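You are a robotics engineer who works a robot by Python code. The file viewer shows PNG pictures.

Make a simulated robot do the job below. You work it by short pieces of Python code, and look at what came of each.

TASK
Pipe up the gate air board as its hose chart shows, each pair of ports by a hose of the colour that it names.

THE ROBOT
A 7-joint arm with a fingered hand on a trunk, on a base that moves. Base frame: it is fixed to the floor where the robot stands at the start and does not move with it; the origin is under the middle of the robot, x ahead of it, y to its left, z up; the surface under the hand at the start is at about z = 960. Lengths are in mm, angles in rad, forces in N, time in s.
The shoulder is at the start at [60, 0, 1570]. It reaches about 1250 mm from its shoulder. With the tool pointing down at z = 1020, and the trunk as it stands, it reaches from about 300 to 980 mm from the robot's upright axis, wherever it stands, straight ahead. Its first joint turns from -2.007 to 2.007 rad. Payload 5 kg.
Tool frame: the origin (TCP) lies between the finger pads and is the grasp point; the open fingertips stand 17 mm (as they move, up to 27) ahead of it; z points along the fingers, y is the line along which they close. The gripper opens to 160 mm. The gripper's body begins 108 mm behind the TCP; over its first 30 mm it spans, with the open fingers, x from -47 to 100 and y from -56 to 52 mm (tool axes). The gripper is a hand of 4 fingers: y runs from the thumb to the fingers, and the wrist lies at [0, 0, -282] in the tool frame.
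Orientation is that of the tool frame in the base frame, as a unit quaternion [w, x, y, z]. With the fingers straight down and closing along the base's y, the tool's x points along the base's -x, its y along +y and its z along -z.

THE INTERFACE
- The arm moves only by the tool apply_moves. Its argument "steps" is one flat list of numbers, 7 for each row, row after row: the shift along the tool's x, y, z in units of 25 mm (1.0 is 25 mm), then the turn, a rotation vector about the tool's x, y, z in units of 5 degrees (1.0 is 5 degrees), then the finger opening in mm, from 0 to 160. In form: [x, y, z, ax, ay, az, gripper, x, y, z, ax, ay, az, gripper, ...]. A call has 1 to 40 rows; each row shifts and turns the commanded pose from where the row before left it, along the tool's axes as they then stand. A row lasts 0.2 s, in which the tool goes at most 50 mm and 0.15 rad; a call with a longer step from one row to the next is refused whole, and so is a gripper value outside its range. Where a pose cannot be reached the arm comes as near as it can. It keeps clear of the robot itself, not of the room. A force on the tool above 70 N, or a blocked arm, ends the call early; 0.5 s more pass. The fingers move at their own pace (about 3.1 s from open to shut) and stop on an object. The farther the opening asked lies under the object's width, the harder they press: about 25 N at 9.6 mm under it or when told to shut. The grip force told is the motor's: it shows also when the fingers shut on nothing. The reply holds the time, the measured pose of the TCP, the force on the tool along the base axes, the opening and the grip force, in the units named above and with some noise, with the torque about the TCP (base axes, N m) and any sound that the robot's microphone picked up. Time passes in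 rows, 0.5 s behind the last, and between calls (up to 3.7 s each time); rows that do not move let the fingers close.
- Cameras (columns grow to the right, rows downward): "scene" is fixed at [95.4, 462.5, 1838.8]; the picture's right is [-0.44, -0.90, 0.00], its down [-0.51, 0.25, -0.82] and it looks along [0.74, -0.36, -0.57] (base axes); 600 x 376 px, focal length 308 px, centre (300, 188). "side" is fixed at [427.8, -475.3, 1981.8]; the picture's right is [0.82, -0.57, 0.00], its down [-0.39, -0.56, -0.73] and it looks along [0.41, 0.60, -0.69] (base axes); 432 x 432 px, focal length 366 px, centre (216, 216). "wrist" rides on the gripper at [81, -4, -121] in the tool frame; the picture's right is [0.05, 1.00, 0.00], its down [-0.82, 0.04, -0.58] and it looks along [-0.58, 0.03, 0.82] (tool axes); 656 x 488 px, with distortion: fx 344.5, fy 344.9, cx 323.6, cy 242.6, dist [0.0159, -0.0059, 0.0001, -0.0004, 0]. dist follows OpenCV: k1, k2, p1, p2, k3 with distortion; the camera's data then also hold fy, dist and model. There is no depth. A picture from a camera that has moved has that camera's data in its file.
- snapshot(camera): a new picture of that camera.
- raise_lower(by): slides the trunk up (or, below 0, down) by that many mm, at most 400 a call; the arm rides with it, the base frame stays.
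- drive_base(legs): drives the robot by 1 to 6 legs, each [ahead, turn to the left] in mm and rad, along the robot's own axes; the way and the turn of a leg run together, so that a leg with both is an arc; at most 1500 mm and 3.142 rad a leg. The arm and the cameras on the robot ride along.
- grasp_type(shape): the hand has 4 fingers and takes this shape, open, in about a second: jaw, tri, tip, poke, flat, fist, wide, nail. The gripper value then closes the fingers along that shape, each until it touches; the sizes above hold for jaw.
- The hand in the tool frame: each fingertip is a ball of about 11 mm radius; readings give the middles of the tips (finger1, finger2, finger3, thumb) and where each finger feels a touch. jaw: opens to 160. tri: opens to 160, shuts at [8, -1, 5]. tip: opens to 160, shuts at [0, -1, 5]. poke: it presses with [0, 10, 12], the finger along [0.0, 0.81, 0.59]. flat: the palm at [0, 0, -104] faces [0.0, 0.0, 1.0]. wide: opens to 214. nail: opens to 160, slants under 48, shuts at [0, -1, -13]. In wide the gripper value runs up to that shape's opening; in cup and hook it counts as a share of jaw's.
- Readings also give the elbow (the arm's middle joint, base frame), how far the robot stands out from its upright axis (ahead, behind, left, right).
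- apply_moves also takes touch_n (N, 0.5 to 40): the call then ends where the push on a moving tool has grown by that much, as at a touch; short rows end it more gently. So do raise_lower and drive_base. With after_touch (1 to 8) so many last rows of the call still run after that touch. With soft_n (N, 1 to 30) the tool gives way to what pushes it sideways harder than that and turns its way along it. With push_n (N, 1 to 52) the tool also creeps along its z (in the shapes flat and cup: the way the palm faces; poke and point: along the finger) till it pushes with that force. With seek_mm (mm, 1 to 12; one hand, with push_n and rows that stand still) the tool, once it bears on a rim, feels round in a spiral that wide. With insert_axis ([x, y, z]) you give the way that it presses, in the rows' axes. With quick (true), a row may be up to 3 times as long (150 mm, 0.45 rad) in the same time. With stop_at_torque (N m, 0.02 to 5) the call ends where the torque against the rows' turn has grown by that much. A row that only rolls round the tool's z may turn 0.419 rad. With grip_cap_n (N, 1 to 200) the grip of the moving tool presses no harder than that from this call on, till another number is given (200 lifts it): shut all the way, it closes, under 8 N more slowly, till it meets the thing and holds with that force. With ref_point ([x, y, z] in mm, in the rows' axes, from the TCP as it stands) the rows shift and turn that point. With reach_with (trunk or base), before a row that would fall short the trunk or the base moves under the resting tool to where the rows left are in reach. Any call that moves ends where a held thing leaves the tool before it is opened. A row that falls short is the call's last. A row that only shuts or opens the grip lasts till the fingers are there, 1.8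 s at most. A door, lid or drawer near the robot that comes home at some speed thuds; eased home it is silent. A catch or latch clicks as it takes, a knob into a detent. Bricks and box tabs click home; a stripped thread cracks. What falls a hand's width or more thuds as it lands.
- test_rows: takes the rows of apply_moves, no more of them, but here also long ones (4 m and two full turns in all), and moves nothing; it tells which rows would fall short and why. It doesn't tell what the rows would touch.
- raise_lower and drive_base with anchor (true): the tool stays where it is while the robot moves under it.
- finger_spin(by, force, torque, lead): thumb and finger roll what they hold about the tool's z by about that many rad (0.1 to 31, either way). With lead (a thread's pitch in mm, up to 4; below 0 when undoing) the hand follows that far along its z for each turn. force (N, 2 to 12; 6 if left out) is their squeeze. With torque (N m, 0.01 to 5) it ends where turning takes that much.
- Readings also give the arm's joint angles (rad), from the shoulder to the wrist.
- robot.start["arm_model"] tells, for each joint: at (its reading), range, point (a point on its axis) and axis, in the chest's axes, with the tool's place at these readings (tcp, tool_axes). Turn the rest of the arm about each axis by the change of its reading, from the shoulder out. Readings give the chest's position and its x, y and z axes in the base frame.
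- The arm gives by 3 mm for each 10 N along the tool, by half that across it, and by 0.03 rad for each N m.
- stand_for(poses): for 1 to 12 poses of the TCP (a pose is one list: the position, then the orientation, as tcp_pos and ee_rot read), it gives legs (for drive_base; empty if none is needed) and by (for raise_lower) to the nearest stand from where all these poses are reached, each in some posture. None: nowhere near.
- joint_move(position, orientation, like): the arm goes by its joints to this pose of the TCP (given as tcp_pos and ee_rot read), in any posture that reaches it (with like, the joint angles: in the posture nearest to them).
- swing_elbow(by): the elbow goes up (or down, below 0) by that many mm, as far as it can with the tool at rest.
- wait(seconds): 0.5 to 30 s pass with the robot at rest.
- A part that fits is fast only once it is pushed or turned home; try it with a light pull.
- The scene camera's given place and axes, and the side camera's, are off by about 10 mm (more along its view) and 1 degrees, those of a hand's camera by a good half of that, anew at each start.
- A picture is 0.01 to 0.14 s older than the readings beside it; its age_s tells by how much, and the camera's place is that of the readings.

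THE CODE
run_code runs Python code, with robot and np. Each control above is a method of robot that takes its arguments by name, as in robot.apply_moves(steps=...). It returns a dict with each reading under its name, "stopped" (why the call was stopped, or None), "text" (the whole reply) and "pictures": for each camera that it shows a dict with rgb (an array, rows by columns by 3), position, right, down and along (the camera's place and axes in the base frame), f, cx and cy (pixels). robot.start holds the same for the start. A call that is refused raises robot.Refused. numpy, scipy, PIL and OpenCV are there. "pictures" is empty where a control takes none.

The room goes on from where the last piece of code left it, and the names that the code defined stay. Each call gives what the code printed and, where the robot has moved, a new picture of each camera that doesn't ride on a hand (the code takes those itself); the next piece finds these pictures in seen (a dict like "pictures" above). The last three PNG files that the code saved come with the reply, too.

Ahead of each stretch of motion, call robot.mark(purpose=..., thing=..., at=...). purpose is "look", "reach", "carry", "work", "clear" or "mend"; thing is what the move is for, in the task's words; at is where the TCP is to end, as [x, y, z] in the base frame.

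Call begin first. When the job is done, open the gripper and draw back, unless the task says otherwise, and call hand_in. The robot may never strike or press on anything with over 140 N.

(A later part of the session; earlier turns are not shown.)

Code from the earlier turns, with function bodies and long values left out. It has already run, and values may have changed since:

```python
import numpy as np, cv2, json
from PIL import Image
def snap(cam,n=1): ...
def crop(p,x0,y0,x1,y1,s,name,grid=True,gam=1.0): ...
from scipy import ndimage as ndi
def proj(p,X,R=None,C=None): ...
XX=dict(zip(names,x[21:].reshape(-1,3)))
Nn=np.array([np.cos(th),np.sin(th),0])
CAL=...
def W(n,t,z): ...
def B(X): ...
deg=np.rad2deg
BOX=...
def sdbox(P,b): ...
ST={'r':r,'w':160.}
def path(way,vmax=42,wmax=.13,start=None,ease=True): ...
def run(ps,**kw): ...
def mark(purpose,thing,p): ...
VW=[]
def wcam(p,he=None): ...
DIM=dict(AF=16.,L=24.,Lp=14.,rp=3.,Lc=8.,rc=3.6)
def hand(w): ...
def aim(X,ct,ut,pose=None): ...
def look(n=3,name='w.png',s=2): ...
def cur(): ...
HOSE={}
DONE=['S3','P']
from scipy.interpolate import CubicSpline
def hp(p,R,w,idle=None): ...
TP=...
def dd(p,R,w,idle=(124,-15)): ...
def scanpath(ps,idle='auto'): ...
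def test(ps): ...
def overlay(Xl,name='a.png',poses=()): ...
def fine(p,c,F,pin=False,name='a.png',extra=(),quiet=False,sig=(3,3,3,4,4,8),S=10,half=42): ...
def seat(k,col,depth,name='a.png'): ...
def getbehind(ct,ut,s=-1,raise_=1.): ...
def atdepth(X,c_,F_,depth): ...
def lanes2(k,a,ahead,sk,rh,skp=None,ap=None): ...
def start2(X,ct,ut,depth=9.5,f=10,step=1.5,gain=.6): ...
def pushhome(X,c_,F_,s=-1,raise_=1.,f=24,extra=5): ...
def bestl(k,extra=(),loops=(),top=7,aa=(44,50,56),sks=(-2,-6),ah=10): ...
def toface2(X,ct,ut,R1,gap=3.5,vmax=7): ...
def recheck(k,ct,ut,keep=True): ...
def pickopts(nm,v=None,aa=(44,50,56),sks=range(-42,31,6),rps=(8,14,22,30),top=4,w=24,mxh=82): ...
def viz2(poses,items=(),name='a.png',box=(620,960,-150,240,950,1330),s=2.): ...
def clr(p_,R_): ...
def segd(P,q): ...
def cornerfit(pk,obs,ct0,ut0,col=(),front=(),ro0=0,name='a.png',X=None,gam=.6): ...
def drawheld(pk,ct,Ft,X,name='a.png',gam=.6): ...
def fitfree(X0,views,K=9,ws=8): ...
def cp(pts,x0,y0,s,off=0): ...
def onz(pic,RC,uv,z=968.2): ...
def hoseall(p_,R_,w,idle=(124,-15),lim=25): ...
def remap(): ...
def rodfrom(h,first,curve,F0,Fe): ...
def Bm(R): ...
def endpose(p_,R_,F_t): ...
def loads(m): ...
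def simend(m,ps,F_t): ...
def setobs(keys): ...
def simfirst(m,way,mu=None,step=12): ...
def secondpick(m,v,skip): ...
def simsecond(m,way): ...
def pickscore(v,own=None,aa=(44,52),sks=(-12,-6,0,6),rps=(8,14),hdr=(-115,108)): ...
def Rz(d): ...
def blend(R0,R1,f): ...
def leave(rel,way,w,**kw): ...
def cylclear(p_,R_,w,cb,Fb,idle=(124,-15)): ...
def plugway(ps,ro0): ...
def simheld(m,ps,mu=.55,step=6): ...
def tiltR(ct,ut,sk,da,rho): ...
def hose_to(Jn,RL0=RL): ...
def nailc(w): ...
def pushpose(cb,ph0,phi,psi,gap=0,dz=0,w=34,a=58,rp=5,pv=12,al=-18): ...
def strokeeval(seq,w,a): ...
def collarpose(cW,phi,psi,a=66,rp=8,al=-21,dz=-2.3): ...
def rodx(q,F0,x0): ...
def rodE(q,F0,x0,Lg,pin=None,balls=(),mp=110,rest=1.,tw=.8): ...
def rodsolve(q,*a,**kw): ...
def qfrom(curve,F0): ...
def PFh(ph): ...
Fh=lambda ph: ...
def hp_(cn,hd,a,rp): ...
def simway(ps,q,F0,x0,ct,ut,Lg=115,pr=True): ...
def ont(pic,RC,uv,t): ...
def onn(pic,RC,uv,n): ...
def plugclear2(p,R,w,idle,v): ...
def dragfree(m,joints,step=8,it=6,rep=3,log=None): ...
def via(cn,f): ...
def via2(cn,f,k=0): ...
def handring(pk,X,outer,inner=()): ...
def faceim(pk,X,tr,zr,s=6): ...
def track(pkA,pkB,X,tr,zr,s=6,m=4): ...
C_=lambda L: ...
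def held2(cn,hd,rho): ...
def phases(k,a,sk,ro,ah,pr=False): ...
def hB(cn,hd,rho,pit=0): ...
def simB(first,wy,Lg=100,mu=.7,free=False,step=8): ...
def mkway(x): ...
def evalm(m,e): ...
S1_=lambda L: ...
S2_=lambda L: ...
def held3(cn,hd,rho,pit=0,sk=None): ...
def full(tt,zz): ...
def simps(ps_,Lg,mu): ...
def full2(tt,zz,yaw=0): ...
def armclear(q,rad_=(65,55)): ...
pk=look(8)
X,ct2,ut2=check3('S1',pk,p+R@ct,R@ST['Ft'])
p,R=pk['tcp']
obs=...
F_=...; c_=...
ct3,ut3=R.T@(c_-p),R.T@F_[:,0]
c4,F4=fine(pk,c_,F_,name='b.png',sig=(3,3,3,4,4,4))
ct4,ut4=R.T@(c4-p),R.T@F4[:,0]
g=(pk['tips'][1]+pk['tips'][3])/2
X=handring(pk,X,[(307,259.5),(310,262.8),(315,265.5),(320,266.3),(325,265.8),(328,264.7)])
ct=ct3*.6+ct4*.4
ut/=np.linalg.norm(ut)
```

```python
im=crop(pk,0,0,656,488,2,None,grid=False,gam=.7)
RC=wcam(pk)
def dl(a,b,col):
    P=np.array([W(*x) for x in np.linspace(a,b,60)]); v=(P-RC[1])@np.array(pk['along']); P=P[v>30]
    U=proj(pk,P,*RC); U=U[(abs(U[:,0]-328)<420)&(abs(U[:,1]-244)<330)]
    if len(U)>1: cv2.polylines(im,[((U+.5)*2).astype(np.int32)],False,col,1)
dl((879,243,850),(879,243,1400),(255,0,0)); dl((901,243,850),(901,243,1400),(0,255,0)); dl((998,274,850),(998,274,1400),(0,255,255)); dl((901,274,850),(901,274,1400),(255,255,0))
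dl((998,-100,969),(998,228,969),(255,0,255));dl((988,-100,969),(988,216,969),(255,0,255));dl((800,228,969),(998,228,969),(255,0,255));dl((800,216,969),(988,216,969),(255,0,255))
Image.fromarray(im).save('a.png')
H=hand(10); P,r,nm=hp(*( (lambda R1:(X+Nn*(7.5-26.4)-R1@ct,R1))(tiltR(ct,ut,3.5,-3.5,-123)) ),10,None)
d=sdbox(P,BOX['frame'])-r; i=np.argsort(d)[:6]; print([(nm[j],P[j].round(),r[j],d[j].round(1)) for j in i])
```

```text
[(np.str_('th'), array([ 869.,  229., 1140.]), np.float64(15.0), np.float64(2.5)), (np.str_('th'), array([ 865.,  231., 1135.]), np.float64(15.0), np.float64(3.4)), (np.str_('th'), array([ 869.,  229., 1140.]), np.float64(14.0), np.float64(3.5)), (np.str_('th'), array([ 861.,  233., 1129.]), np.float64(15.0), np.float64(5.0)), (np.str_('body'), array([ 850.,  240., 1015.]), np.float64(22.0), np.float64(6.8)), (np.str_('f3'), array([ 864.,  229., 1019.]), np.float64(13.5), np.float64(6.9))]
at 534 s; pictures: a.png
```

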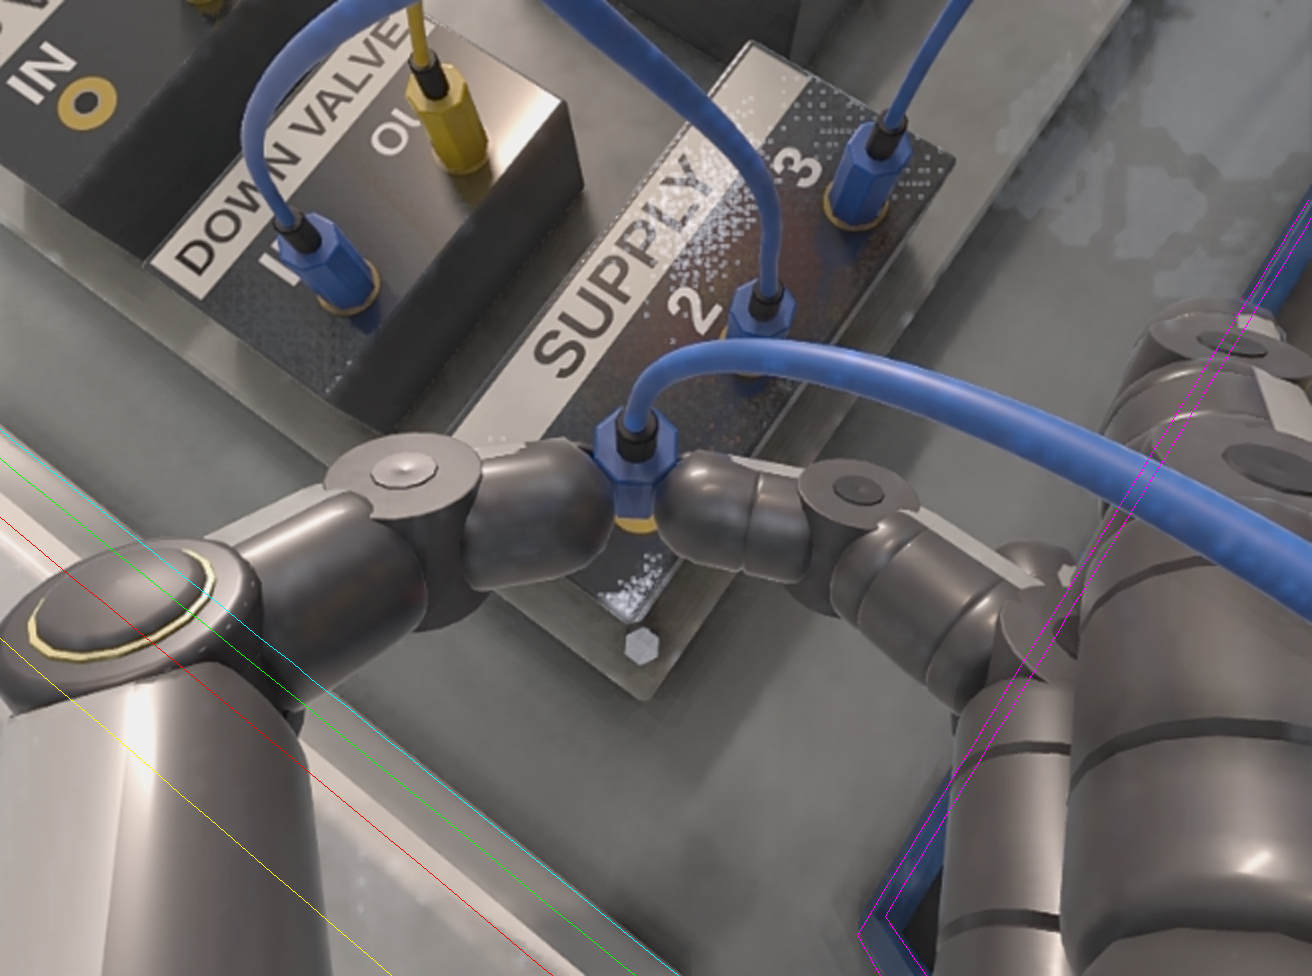

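```python
R1=tiltR(ct,ut,3,-3,-123)
q_=X-Nn*3.5-R1@(ct+ut*26.4)
pkA=pk
ps_=path([(q_,R1,0)],vmax=7,wmax=.04); test(ps_)
mark('carry','blue hose plug to SUPPLY 1',q_)
toface2(X,ct,ut,R1,gap=3.5)
X2,ct2,ut2=recheck('S1',ct,ut)
pk=VW[-1]; crop(pk,0,0,656,488,2,'w.png',grid=False)
drawheld(pk,ct,ST['Ft'],X,'b.png')
```

```text
5 rows [(10, 'th', 'frame', 4), (12, 'cam', 'SD', 0), (14, 'body', 'rimL', 0), (22, 'body', 'tray', 0), (66, 'f1', 'SP', 0)] 
  every row is in reach
fingertips at the last pose, as now bent (base frame): [[834.0, 292.0, 1024.0], [828.0, 363.0, 1087.0], [872.0, 339.0, 1016.0], [821.0, 379.0, 1112.0]]
t 535.8 stop None ntz [ 896.4  157.1 1104.1] F [-0.1 -0.2  0.7] M [0.0, -0.01, -0.03] w 5.2 gf 7.5 q [-0.869, 1.485, -0.227, 1.196, -1.794, 1.702, -0.745]
    fingertips: [[29.5, 103.0, 2.4], [0.5, 14.0, -10.4], [-30.5, 93.7, 5.7], [0.0, -15.7, -13.0]] | touch: [-, [3.7, 7.8, -1.9], -, [3.9, -7.9, -0.8]] | joints allow a turn about the tool's z of: [3.84, -2.269]
no rings
ring shift [-0.14  0.85] n 12 med 0.03
fine plug [ 897.5  154.6 1104.5] phi,pitch,roll [ 4.5 -0.6 15. ] n 111 med 0.48 sd [0.3 0.  0.1 0.2 0.3 0.5]
in hand: a 55.4 skew 1.4 ahead 9.1 below 13.1
pin tip - port (n,t,z) [-3.3  0.3 -1. ] yaw,pitch 4.5 -0.6
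plug moved in hand by 1.1 | old plug pose: pin tip - port (n,t,z) [-4.3  0.2 -0.7] yaw,pitch 3.8 0.3
at 536 s; pictures: scene, side, a.png, w.png, b.png
```

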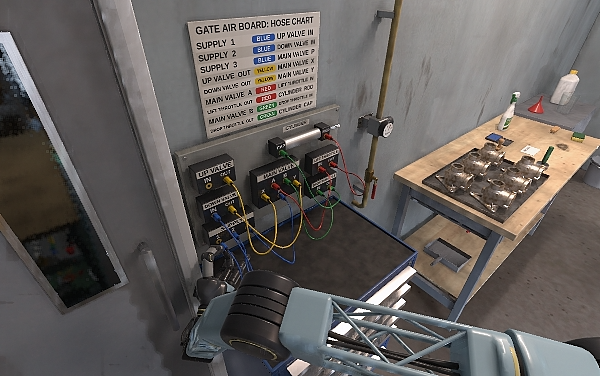

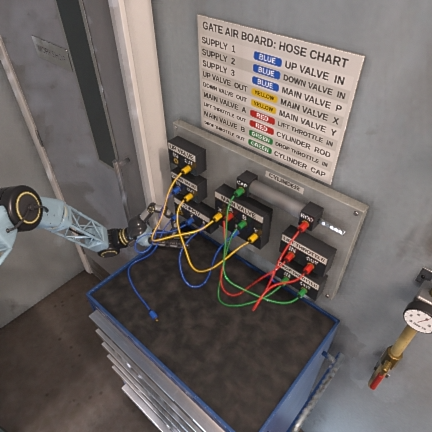

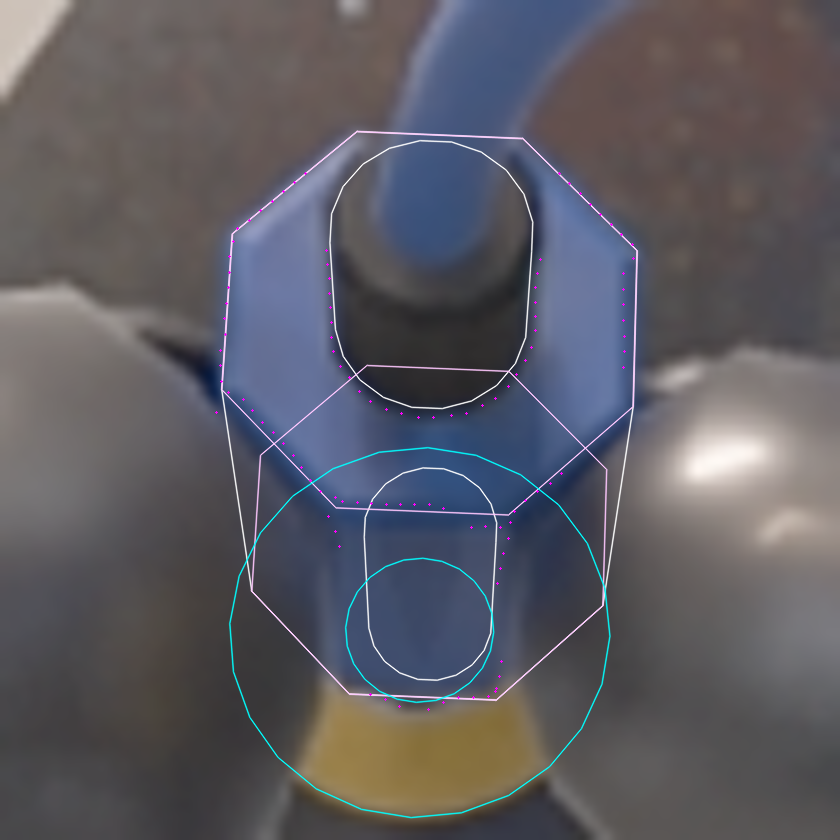

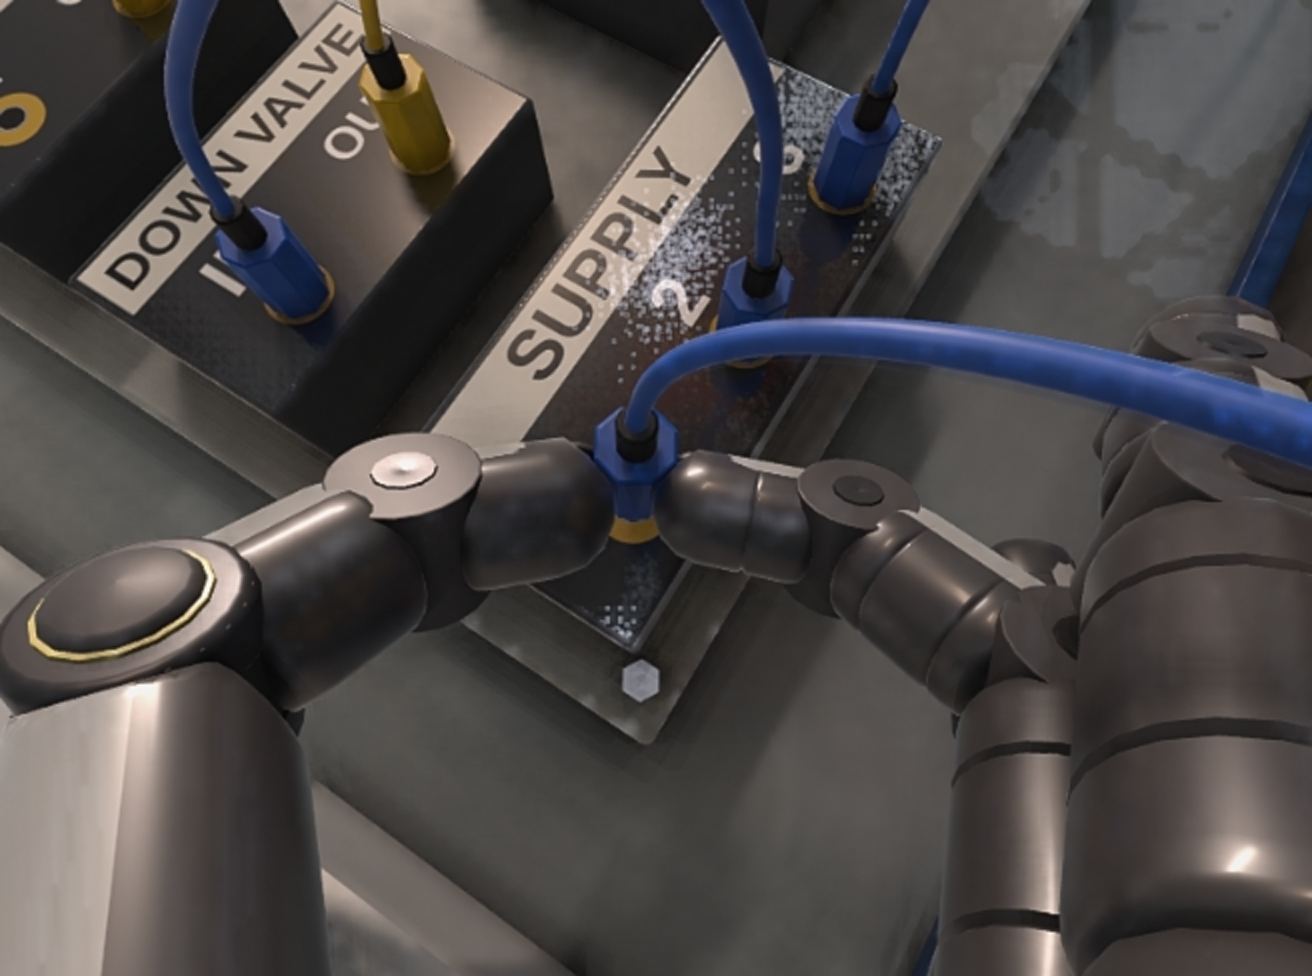

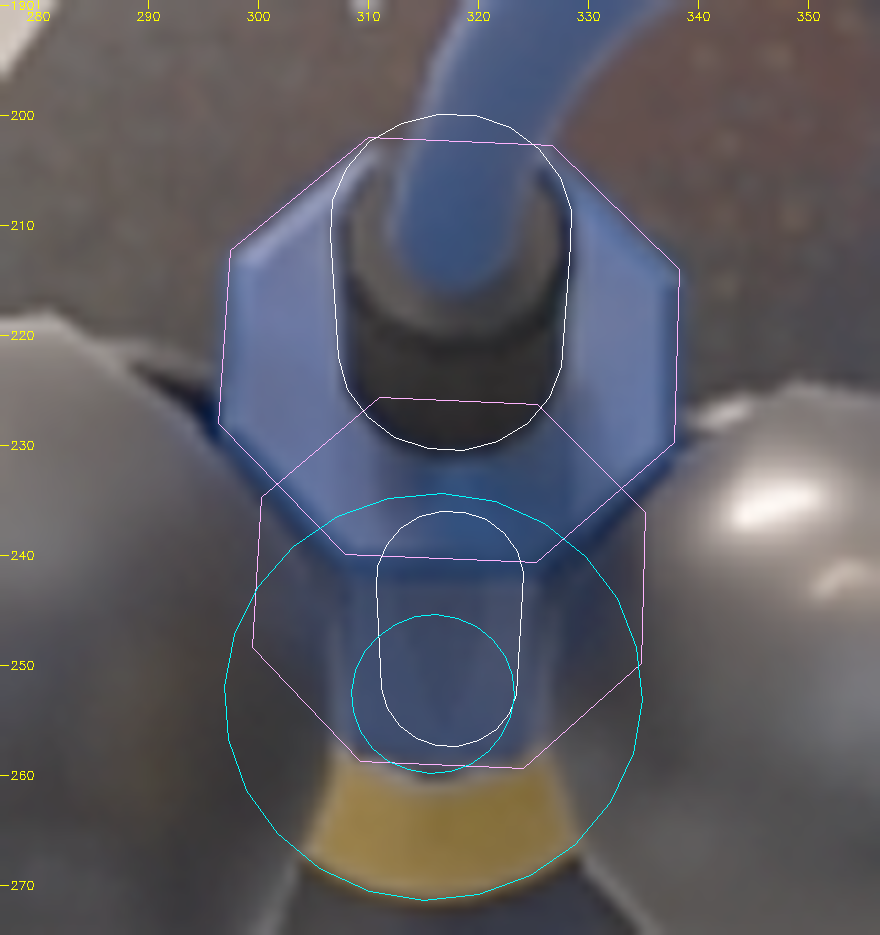

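```python
X=(X+X2)/2
mark('work','blue hose plug into SUPPLY 1',cur()[0]+Nn*13)
dep=start2(X,ct,ut,depth=9.2,f=9)
pk=look(4,'w.png')
```

```text
t 538.4 stop None ntz [ 908.6  157.5 1103.2] F [-3.1 -0.2 -0.7] M [0.0, 0.03, -0.02] w 4.9 gf 16.7 q [-0.862, 1.501, -0.236, 1.152, -1.796, 1.688, -0.771]
    fingertips: [[29.5, 103.0, 2.4], [0.5, 14.0, -10.4], [-30.0, 94.9, 3.8], [0.0, -15.7, -13.0]] | touch: [-, [4.3, 8.6, -1.6], -, [3.8, -8.9, -1.1]] | joints allow a turn about the tool's z of: [3.84, -2.094]
depth about 9.2
at 538 s; pictures: scene, side, w.png
```

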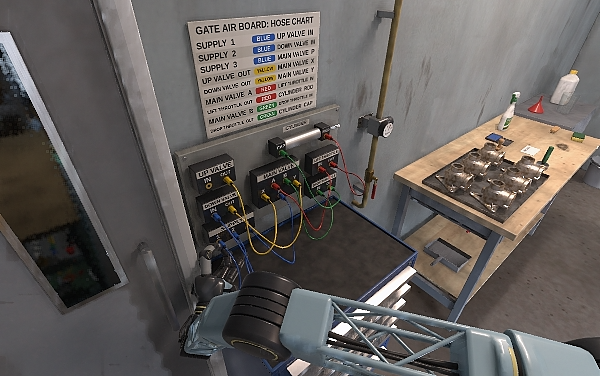

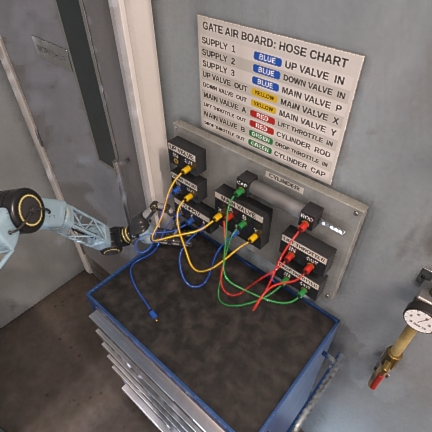

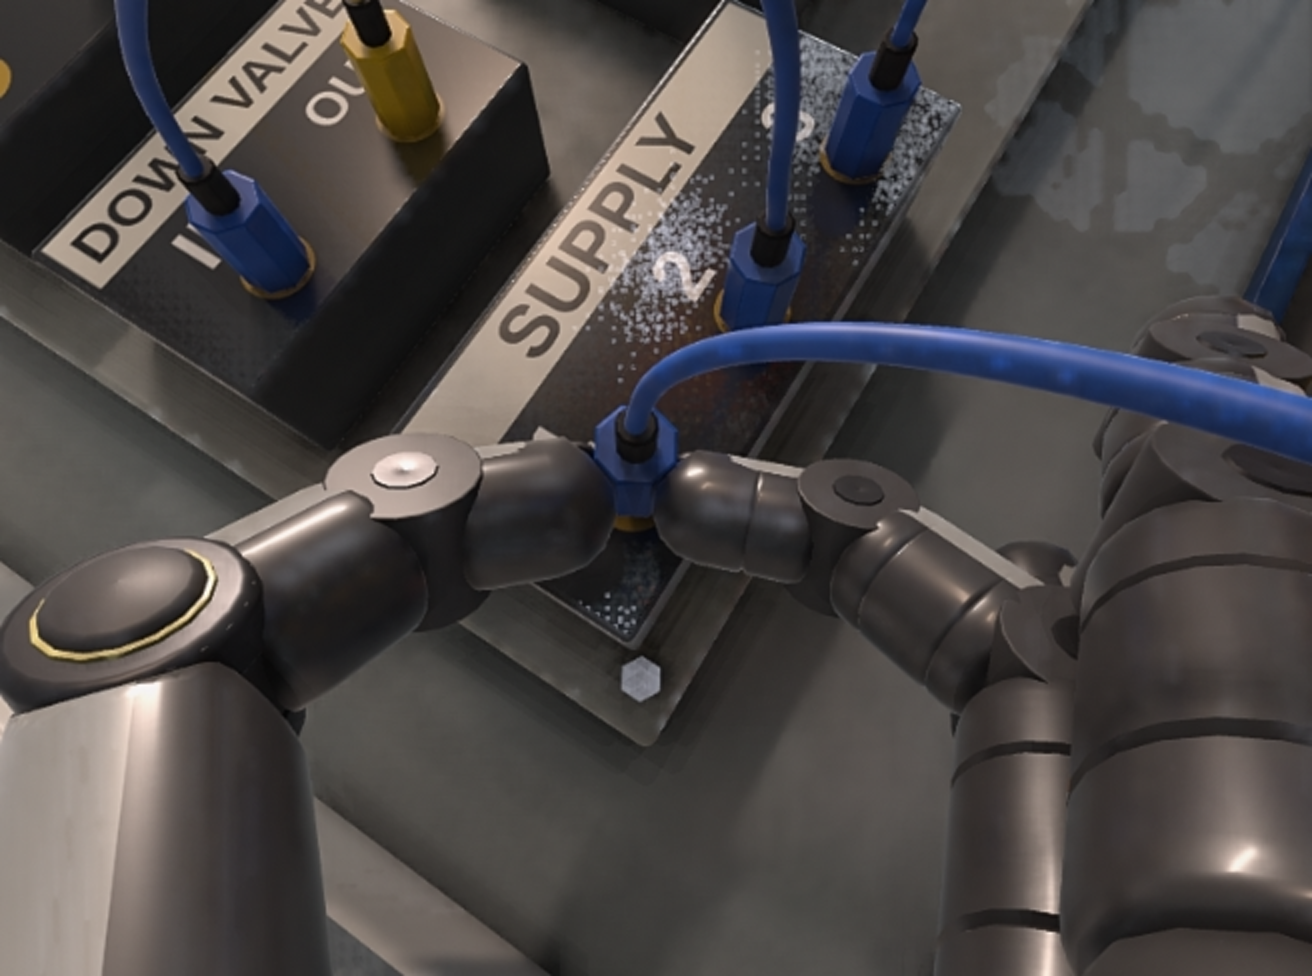

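```python
gb=getbehind(ct,ut); print(scanpath(gb))
run(gb,grip_cap_n=17)
X,c_,F_=seat('S1','B',6.8)
crop(VW[-1],0,0,656,488,2,'w.png',grid=False);
```

```text
shift [-20.   -7.1   2.3]
[(2, 'th', 'frame', 0), (6, 'f3', 'tray', 0), (19, 'cam', 'SD', 3), (21, 'body', 'rimL', 3), (92, 'nails', 'SP', 3), (94, 'cam', 'UX', 2)]
t 540.8 stop None ntz [ 888.4  150.9 1106.5] F [-0.2 -0.3  0.1] M [0.0, 0.03, -0.02] w 4.2 gf 0.1 q [-0.874, 1.47, -0.236, 1.236, -1.787, 1.7, -0.721]
    fingertips: [[29.6, 122.5, -13.2], [0.9, 12.4, -11.9], [-30.6, 124.9, -15.5], [0.1, -14.9, -14.5]] | joints allow a turn about the tool's z of: [3.84, -2.269]
port S1 [ 927.1  157.4 1104.4] shift [0.  0.8 0.1] ['UI']
fine plug [ 907.4  156.8 1103.8] phi,pitch,roll [ 1.   0.6 14.8] n 39 med 0.08 sd [0.8 0.1 0.1 0.2 0.3 0.8]
tip-port [ 6.7 -0.1 -0.3] back face in tool [-8.6 -0.6  0.9] pinch y 0.1
at 541 s; pictures: scene, side, a.png, w.png
```

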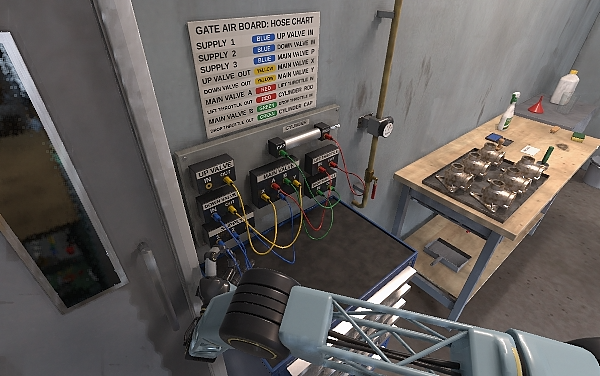

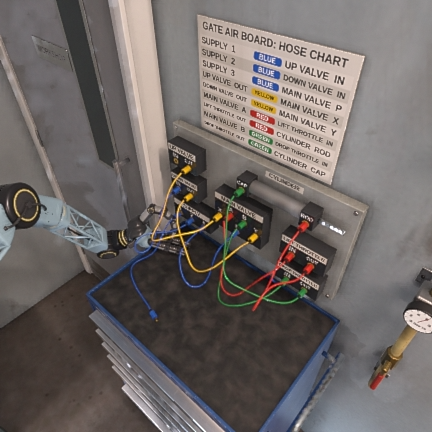

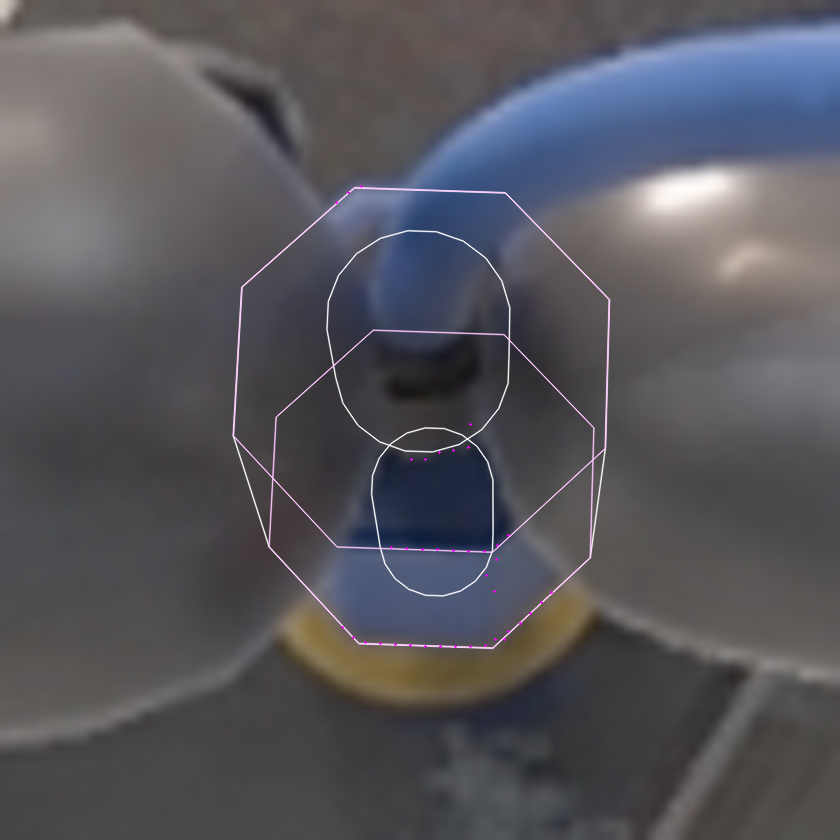

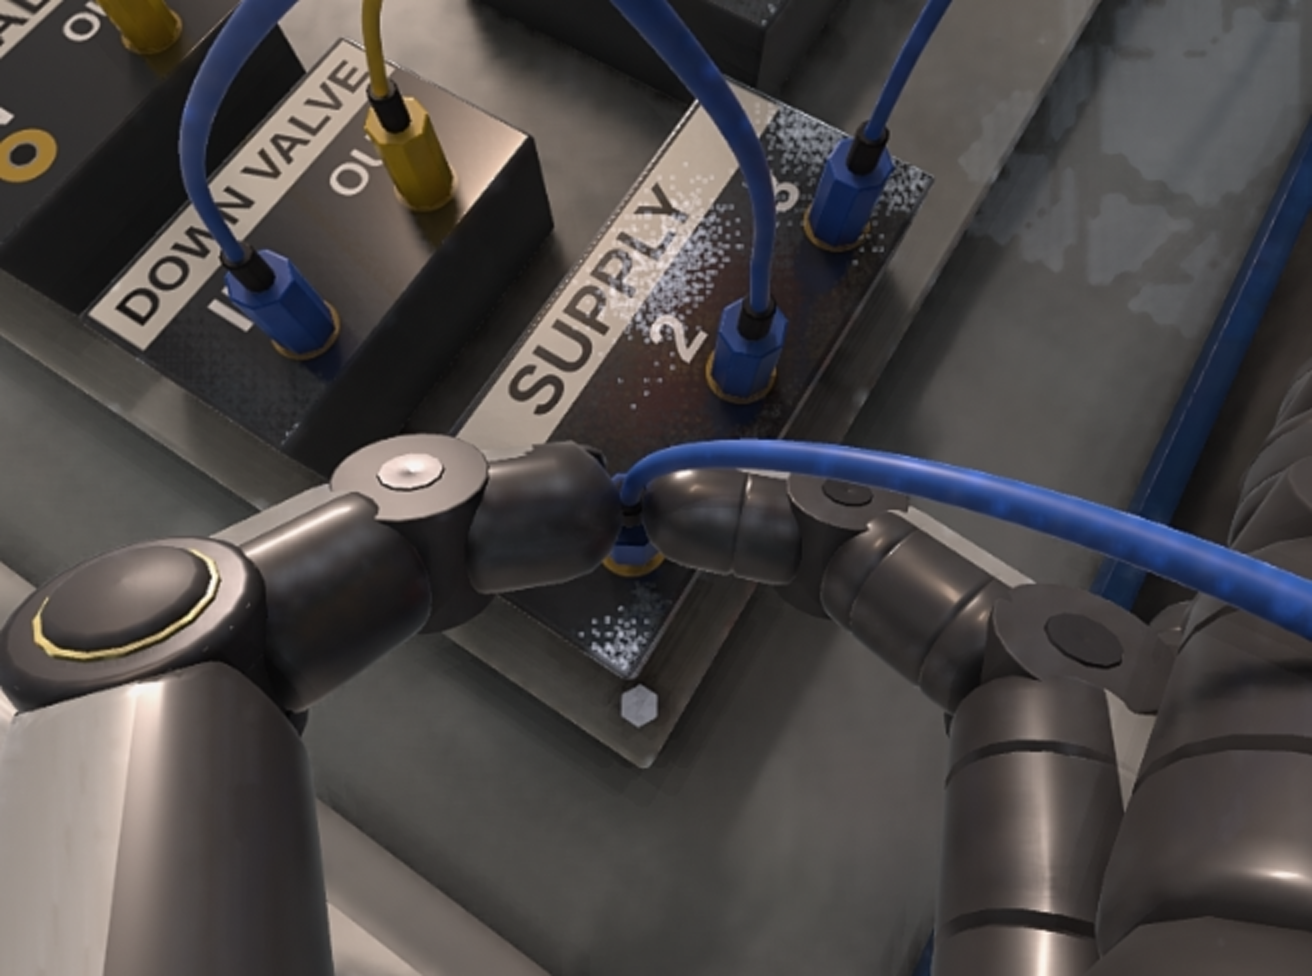

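```python
ok=pushhome(X,atdepth(X,c_,F_,6.8),F_); print(ok)
print([l for l in ST['r']['text'].split('\n') if 'snap' in l or 'sound' in l])
if ok: DONE.append('S1')
pk=look(4,'w.png')
```

```text
gap 1.4 side [ 0.   1.4 -0.1] axis [0.  2.2 0.7] push 13.8
t 543.2 stop None ntz [ 899.2  152.2 1106.4] F [-11.7  -0.5   0.1] M [-0.03, 0.0, 0.07] w 6.3 gf 0.1 q [-0.862, 1.461, -0.223, 1.215, -1.808, 1.696, -0.747]
    fingertips: [[29.1, 123.5, -13.9], [0.4, 13.0, -11.5], [-30.2, 124.2, -14.6], [0.1, -14.9, -14.5]] | touch: [-, [-5.9, 6.8, -2.7], -, [-6.9, -6.2, -3.0]] | joints allow a turn about the tool's z of: [3.84, -2.269] | heard: snap
True
['heard: snap']
at 543 s; pictures: scene, side, w.png
```

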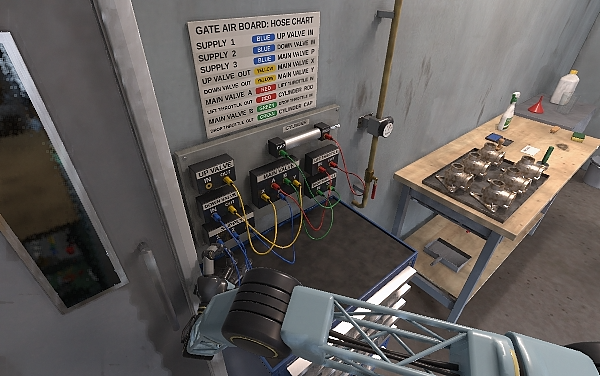

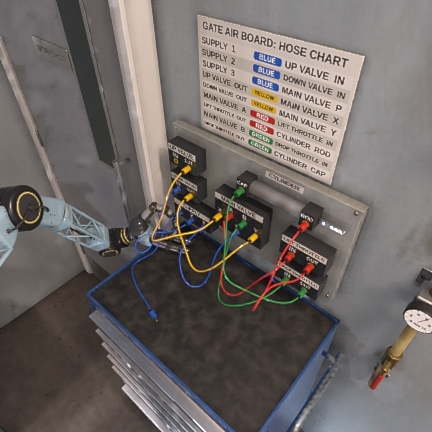

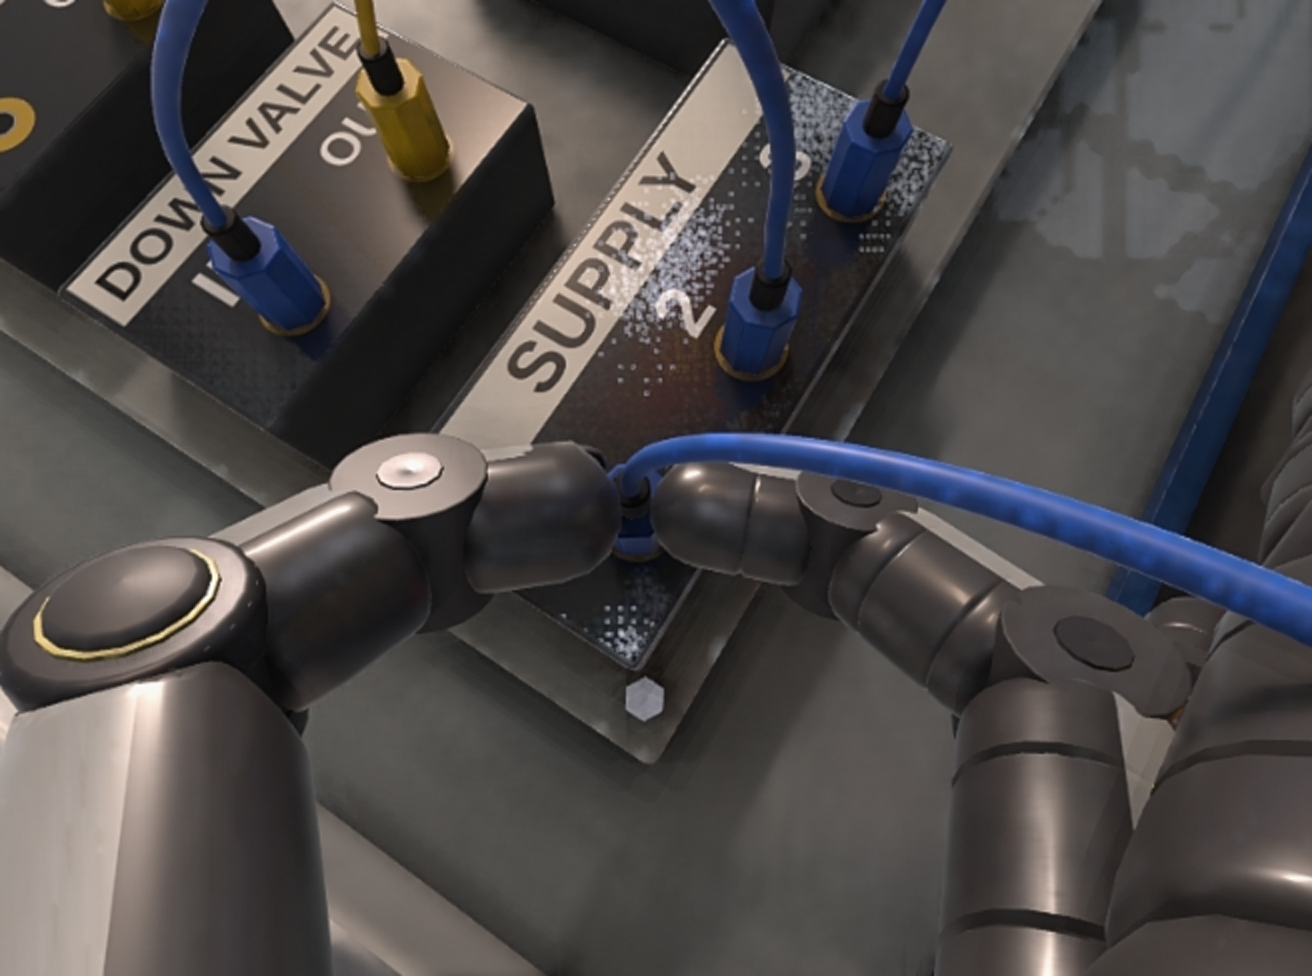

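```python
sc=snap('scene',8); sd=snap('side',8)
crop(sd,105,195,215,335,8,'a.png',gam=.7); crop(sc,170,200,300,330,8,'b.png',gam=.7)
```

```text
at 543 s; pictures: a.png, b.png
```

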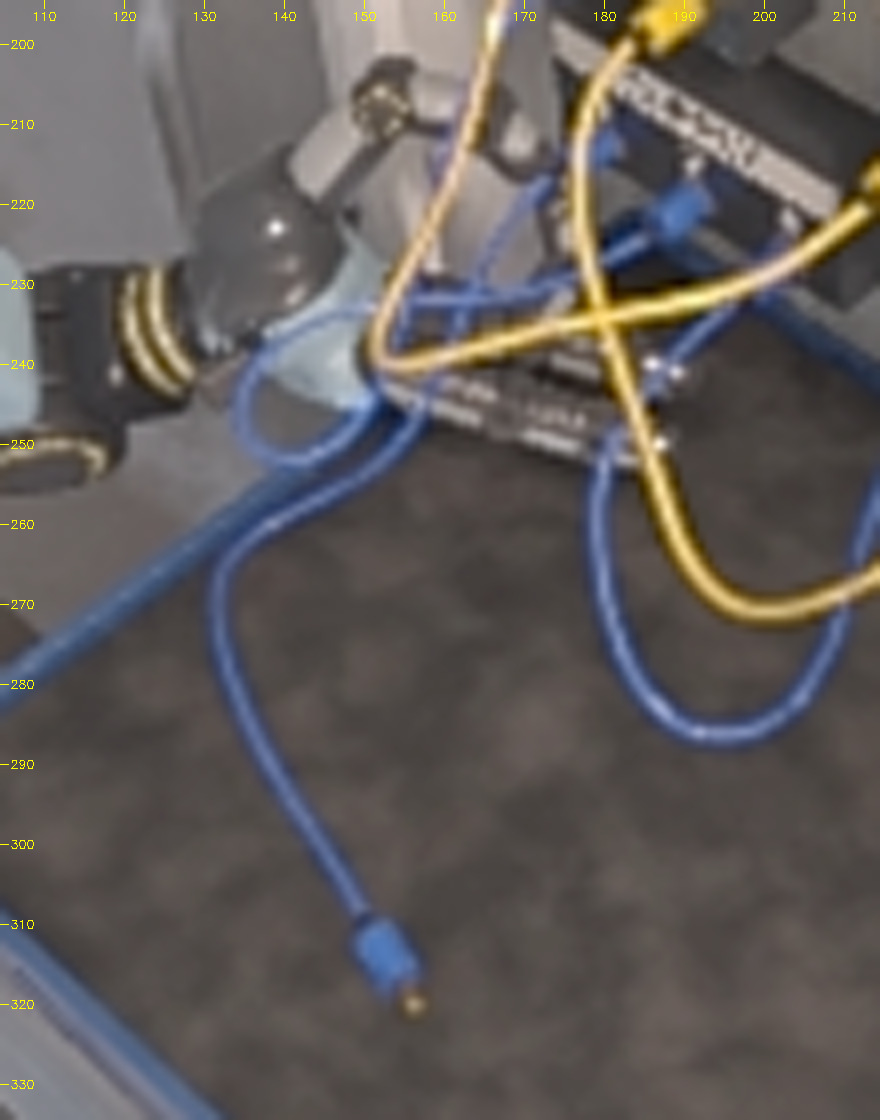

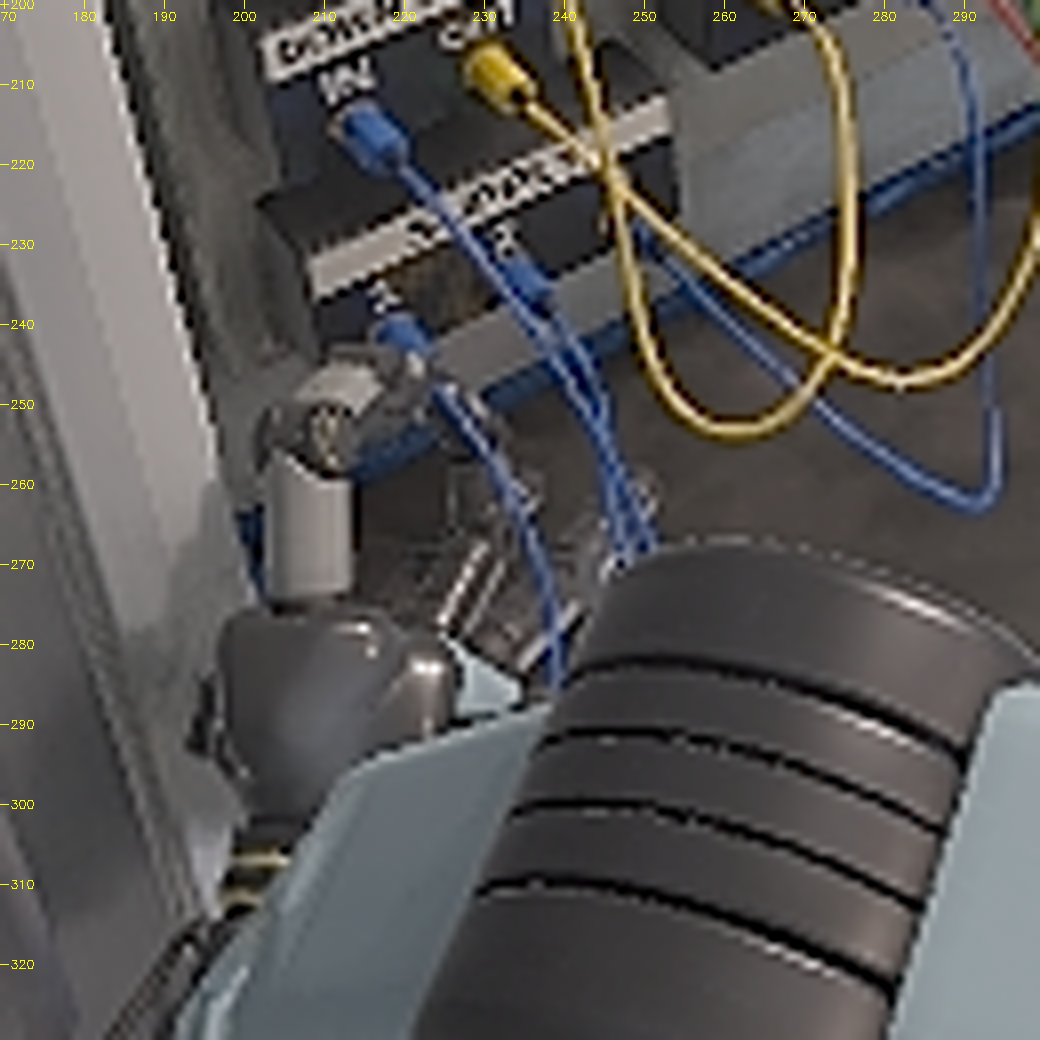

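```python
osd=cp([(545,185),(510,222),(480,270),(455,330),(440,375),(420,420),(385,458),(330,493),(275,520),(238,548),(218,595),(222,660),(255,740),(305,825),(345,890),(362,918)],105,195,8)
osc=cp([(445,395),(480,440),(515,495),(540,560),(553,620),(556,680)],170,200,8)
ow=np.array([(640,462),(680,444),(750,443),(850,458),(950,486),(1050,521),(1150,556),(1250,592),(1305,616)])/2-.5
pc=onz(sd,CAL['side'],cp([(387,957)],105,195,8)[0]); pt=onz(sd,CAL['side'],cp([(415,1005)],105,195,8)[0]); pb=onz(sd,CAL['side'],cp([(365,922)],105,195,8)[0])
print(pc,pt,pb,deg(np.arctan2(*(pt-pb)[[1,0]])))
for uv in osd[6:]: print(onz(sd,CAL['side'],uv,963).round())
s1=B(XX['S1'])
X0=np.array([s1+[-32,0,0],s1+[-75,-5,-12],[815,148,1060],[780,150,1010],[735,165,970],[680,175,963],[640,150,963],[620,100,964],pb])
X0=CubicSpline(np.arange(len(X0)),X0)(np.linspace(0,len(X0)-1,60))
L1=fitfree(X0,[(sd,CAL['side'],osd,.4),(sc,CAL['scene'],osc,.4),(pk,wcam(pk),ow,2.)],K=11)
print(L1[::4].round(),np.linalg.norm(np.diff(L1,axis=0),axis=1).sum())
overlay([L1]+list(HOSE.values()))
```

```text
[635.11691901  -1.24576405 968.2       ] [628.07935874 -25.22056487 968.2       ] [639.95971035  17.12317029 968.2       ] -105.67248844475014
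[810. 197. 963.]
[780. 200. 963.]
[753. 207. 963.]
[732. 207. 963.]
[709. 193. 963.]
[688. 164. 963.]
[670. 121. 963.]
[656.  73. 963.]
[646.  37. 963.]
[642.  22. 963.]
res 0.41
[[ 895.  157. 1104.]
 [ 874.  156. 1103.]
 [ 856.  155. 1094.]
 [ 840.  154. 1078.]
 [ 825.  154. 1056.]
 [ 813.  157. 1031.]
 [ 800.  165. 1007.]
 [ 780.  179.  989.]
 [ 755.  191.  981.]
 [ 728.  194.  980.]
 [ 702.  182.  977.]
 [ 684.  156.  973.]
 [ 670.  121.  968.]
 [ 656.   77.  960.]
 [ 647.   26.  952.]] 477.8825763941515
at 543 s; pictures: a.png
```

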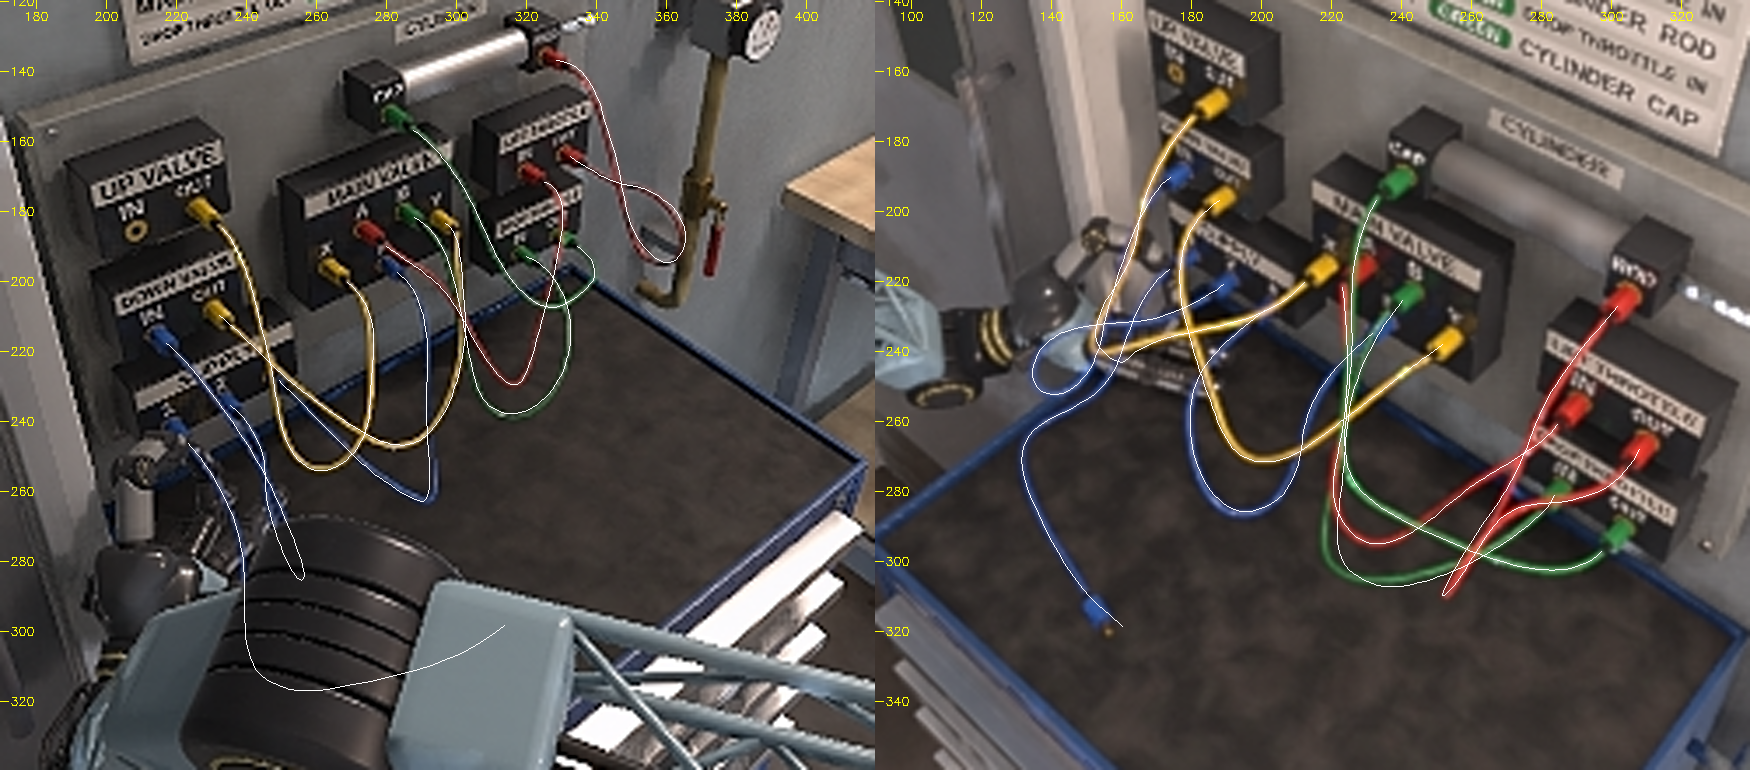

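```python
L1=L1[L1[:,1]>22].copy()
# put the lying part on the tray along the side camera's rays
C_=B(CAL['side'][1]); 
for i in range(len(L1)):
    if L1[i,0]<745: 
        zt=963+max(0,(L1[i,0]-715))*.25; d=L1[i]-C_; L1[i]=C_+d*(zt-C_[2])/d[2]
L1=ndi.gaussian_filter1d(L1,1.2,axis=0,mode='nearest'); L1[0]=s1+[-32,0,0]
print(L1[::4].round())
TP.clear(); TP['B1a']=(635.1,-1.2,-105.7)
pickopts('B1a',aa=(46,52,56),sks=range(-18,25,6),rps=(8,14,22),top=8,w=20)
bestl('UI',aa=(46,50,54,58),sks=(0,-3,-6))
for a in (50,54,58):
    for sk in (0,-4,-8): lanes2('UI',a,9,sk,range(-20,121,10))
HOSE['L1']=L1
viz2([(*cur(),6,(124,-15))],box=(560,960,-100,360,940,1400),s=1.4)
```

```text
[[ 895.  157. 1104.]
 [ 874.  156. 1102.]
 [ 856.  155. 1094.]
 [ 840.  154. 1078.]
 [ 825.  154. 1056.]
 [ 813.  157. 1031.]
 [ 799.  166. 1007.]
 [ 780.  179.  989.]
 [ 756.  191.  980.]
 [ 733.  203.  966.]
 [ 708.  192.  963.]
 [ 688.  163.  963.]
 [ 671.  124.  963.]
 [ 655.   75.  963.]
 [ 644.   26.  963.]]
Traceback (most recent call last):
  File "code433", line 10, in <module>
    pickopts('B1a',aa=(46,52,56),sks=range(-18,25,6),rps=(8,14,22),top=8,w=20)
    ~~~~~~~~^^^^^^^^^^^^^^^^^^^^^^^^^^^^^^^^^^^^^^^^^^^^^^^^^^^^^^^^^^^^^^^^^^
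  File "code210", line 8, in pickopts
    so=min(s[0],s2[0]); out.append((min(so[0],12)/3+min(h[0][0],5)+min(pl[0][0],3)/2-(sk/25)**2-(rp-8)/8,a,ph+sk,rp,h[0],so,pl[0]))
                                                                       ~~^^^
IndexError: list index out of range
at 543 s; pictures: none, as the robot has not moved
```

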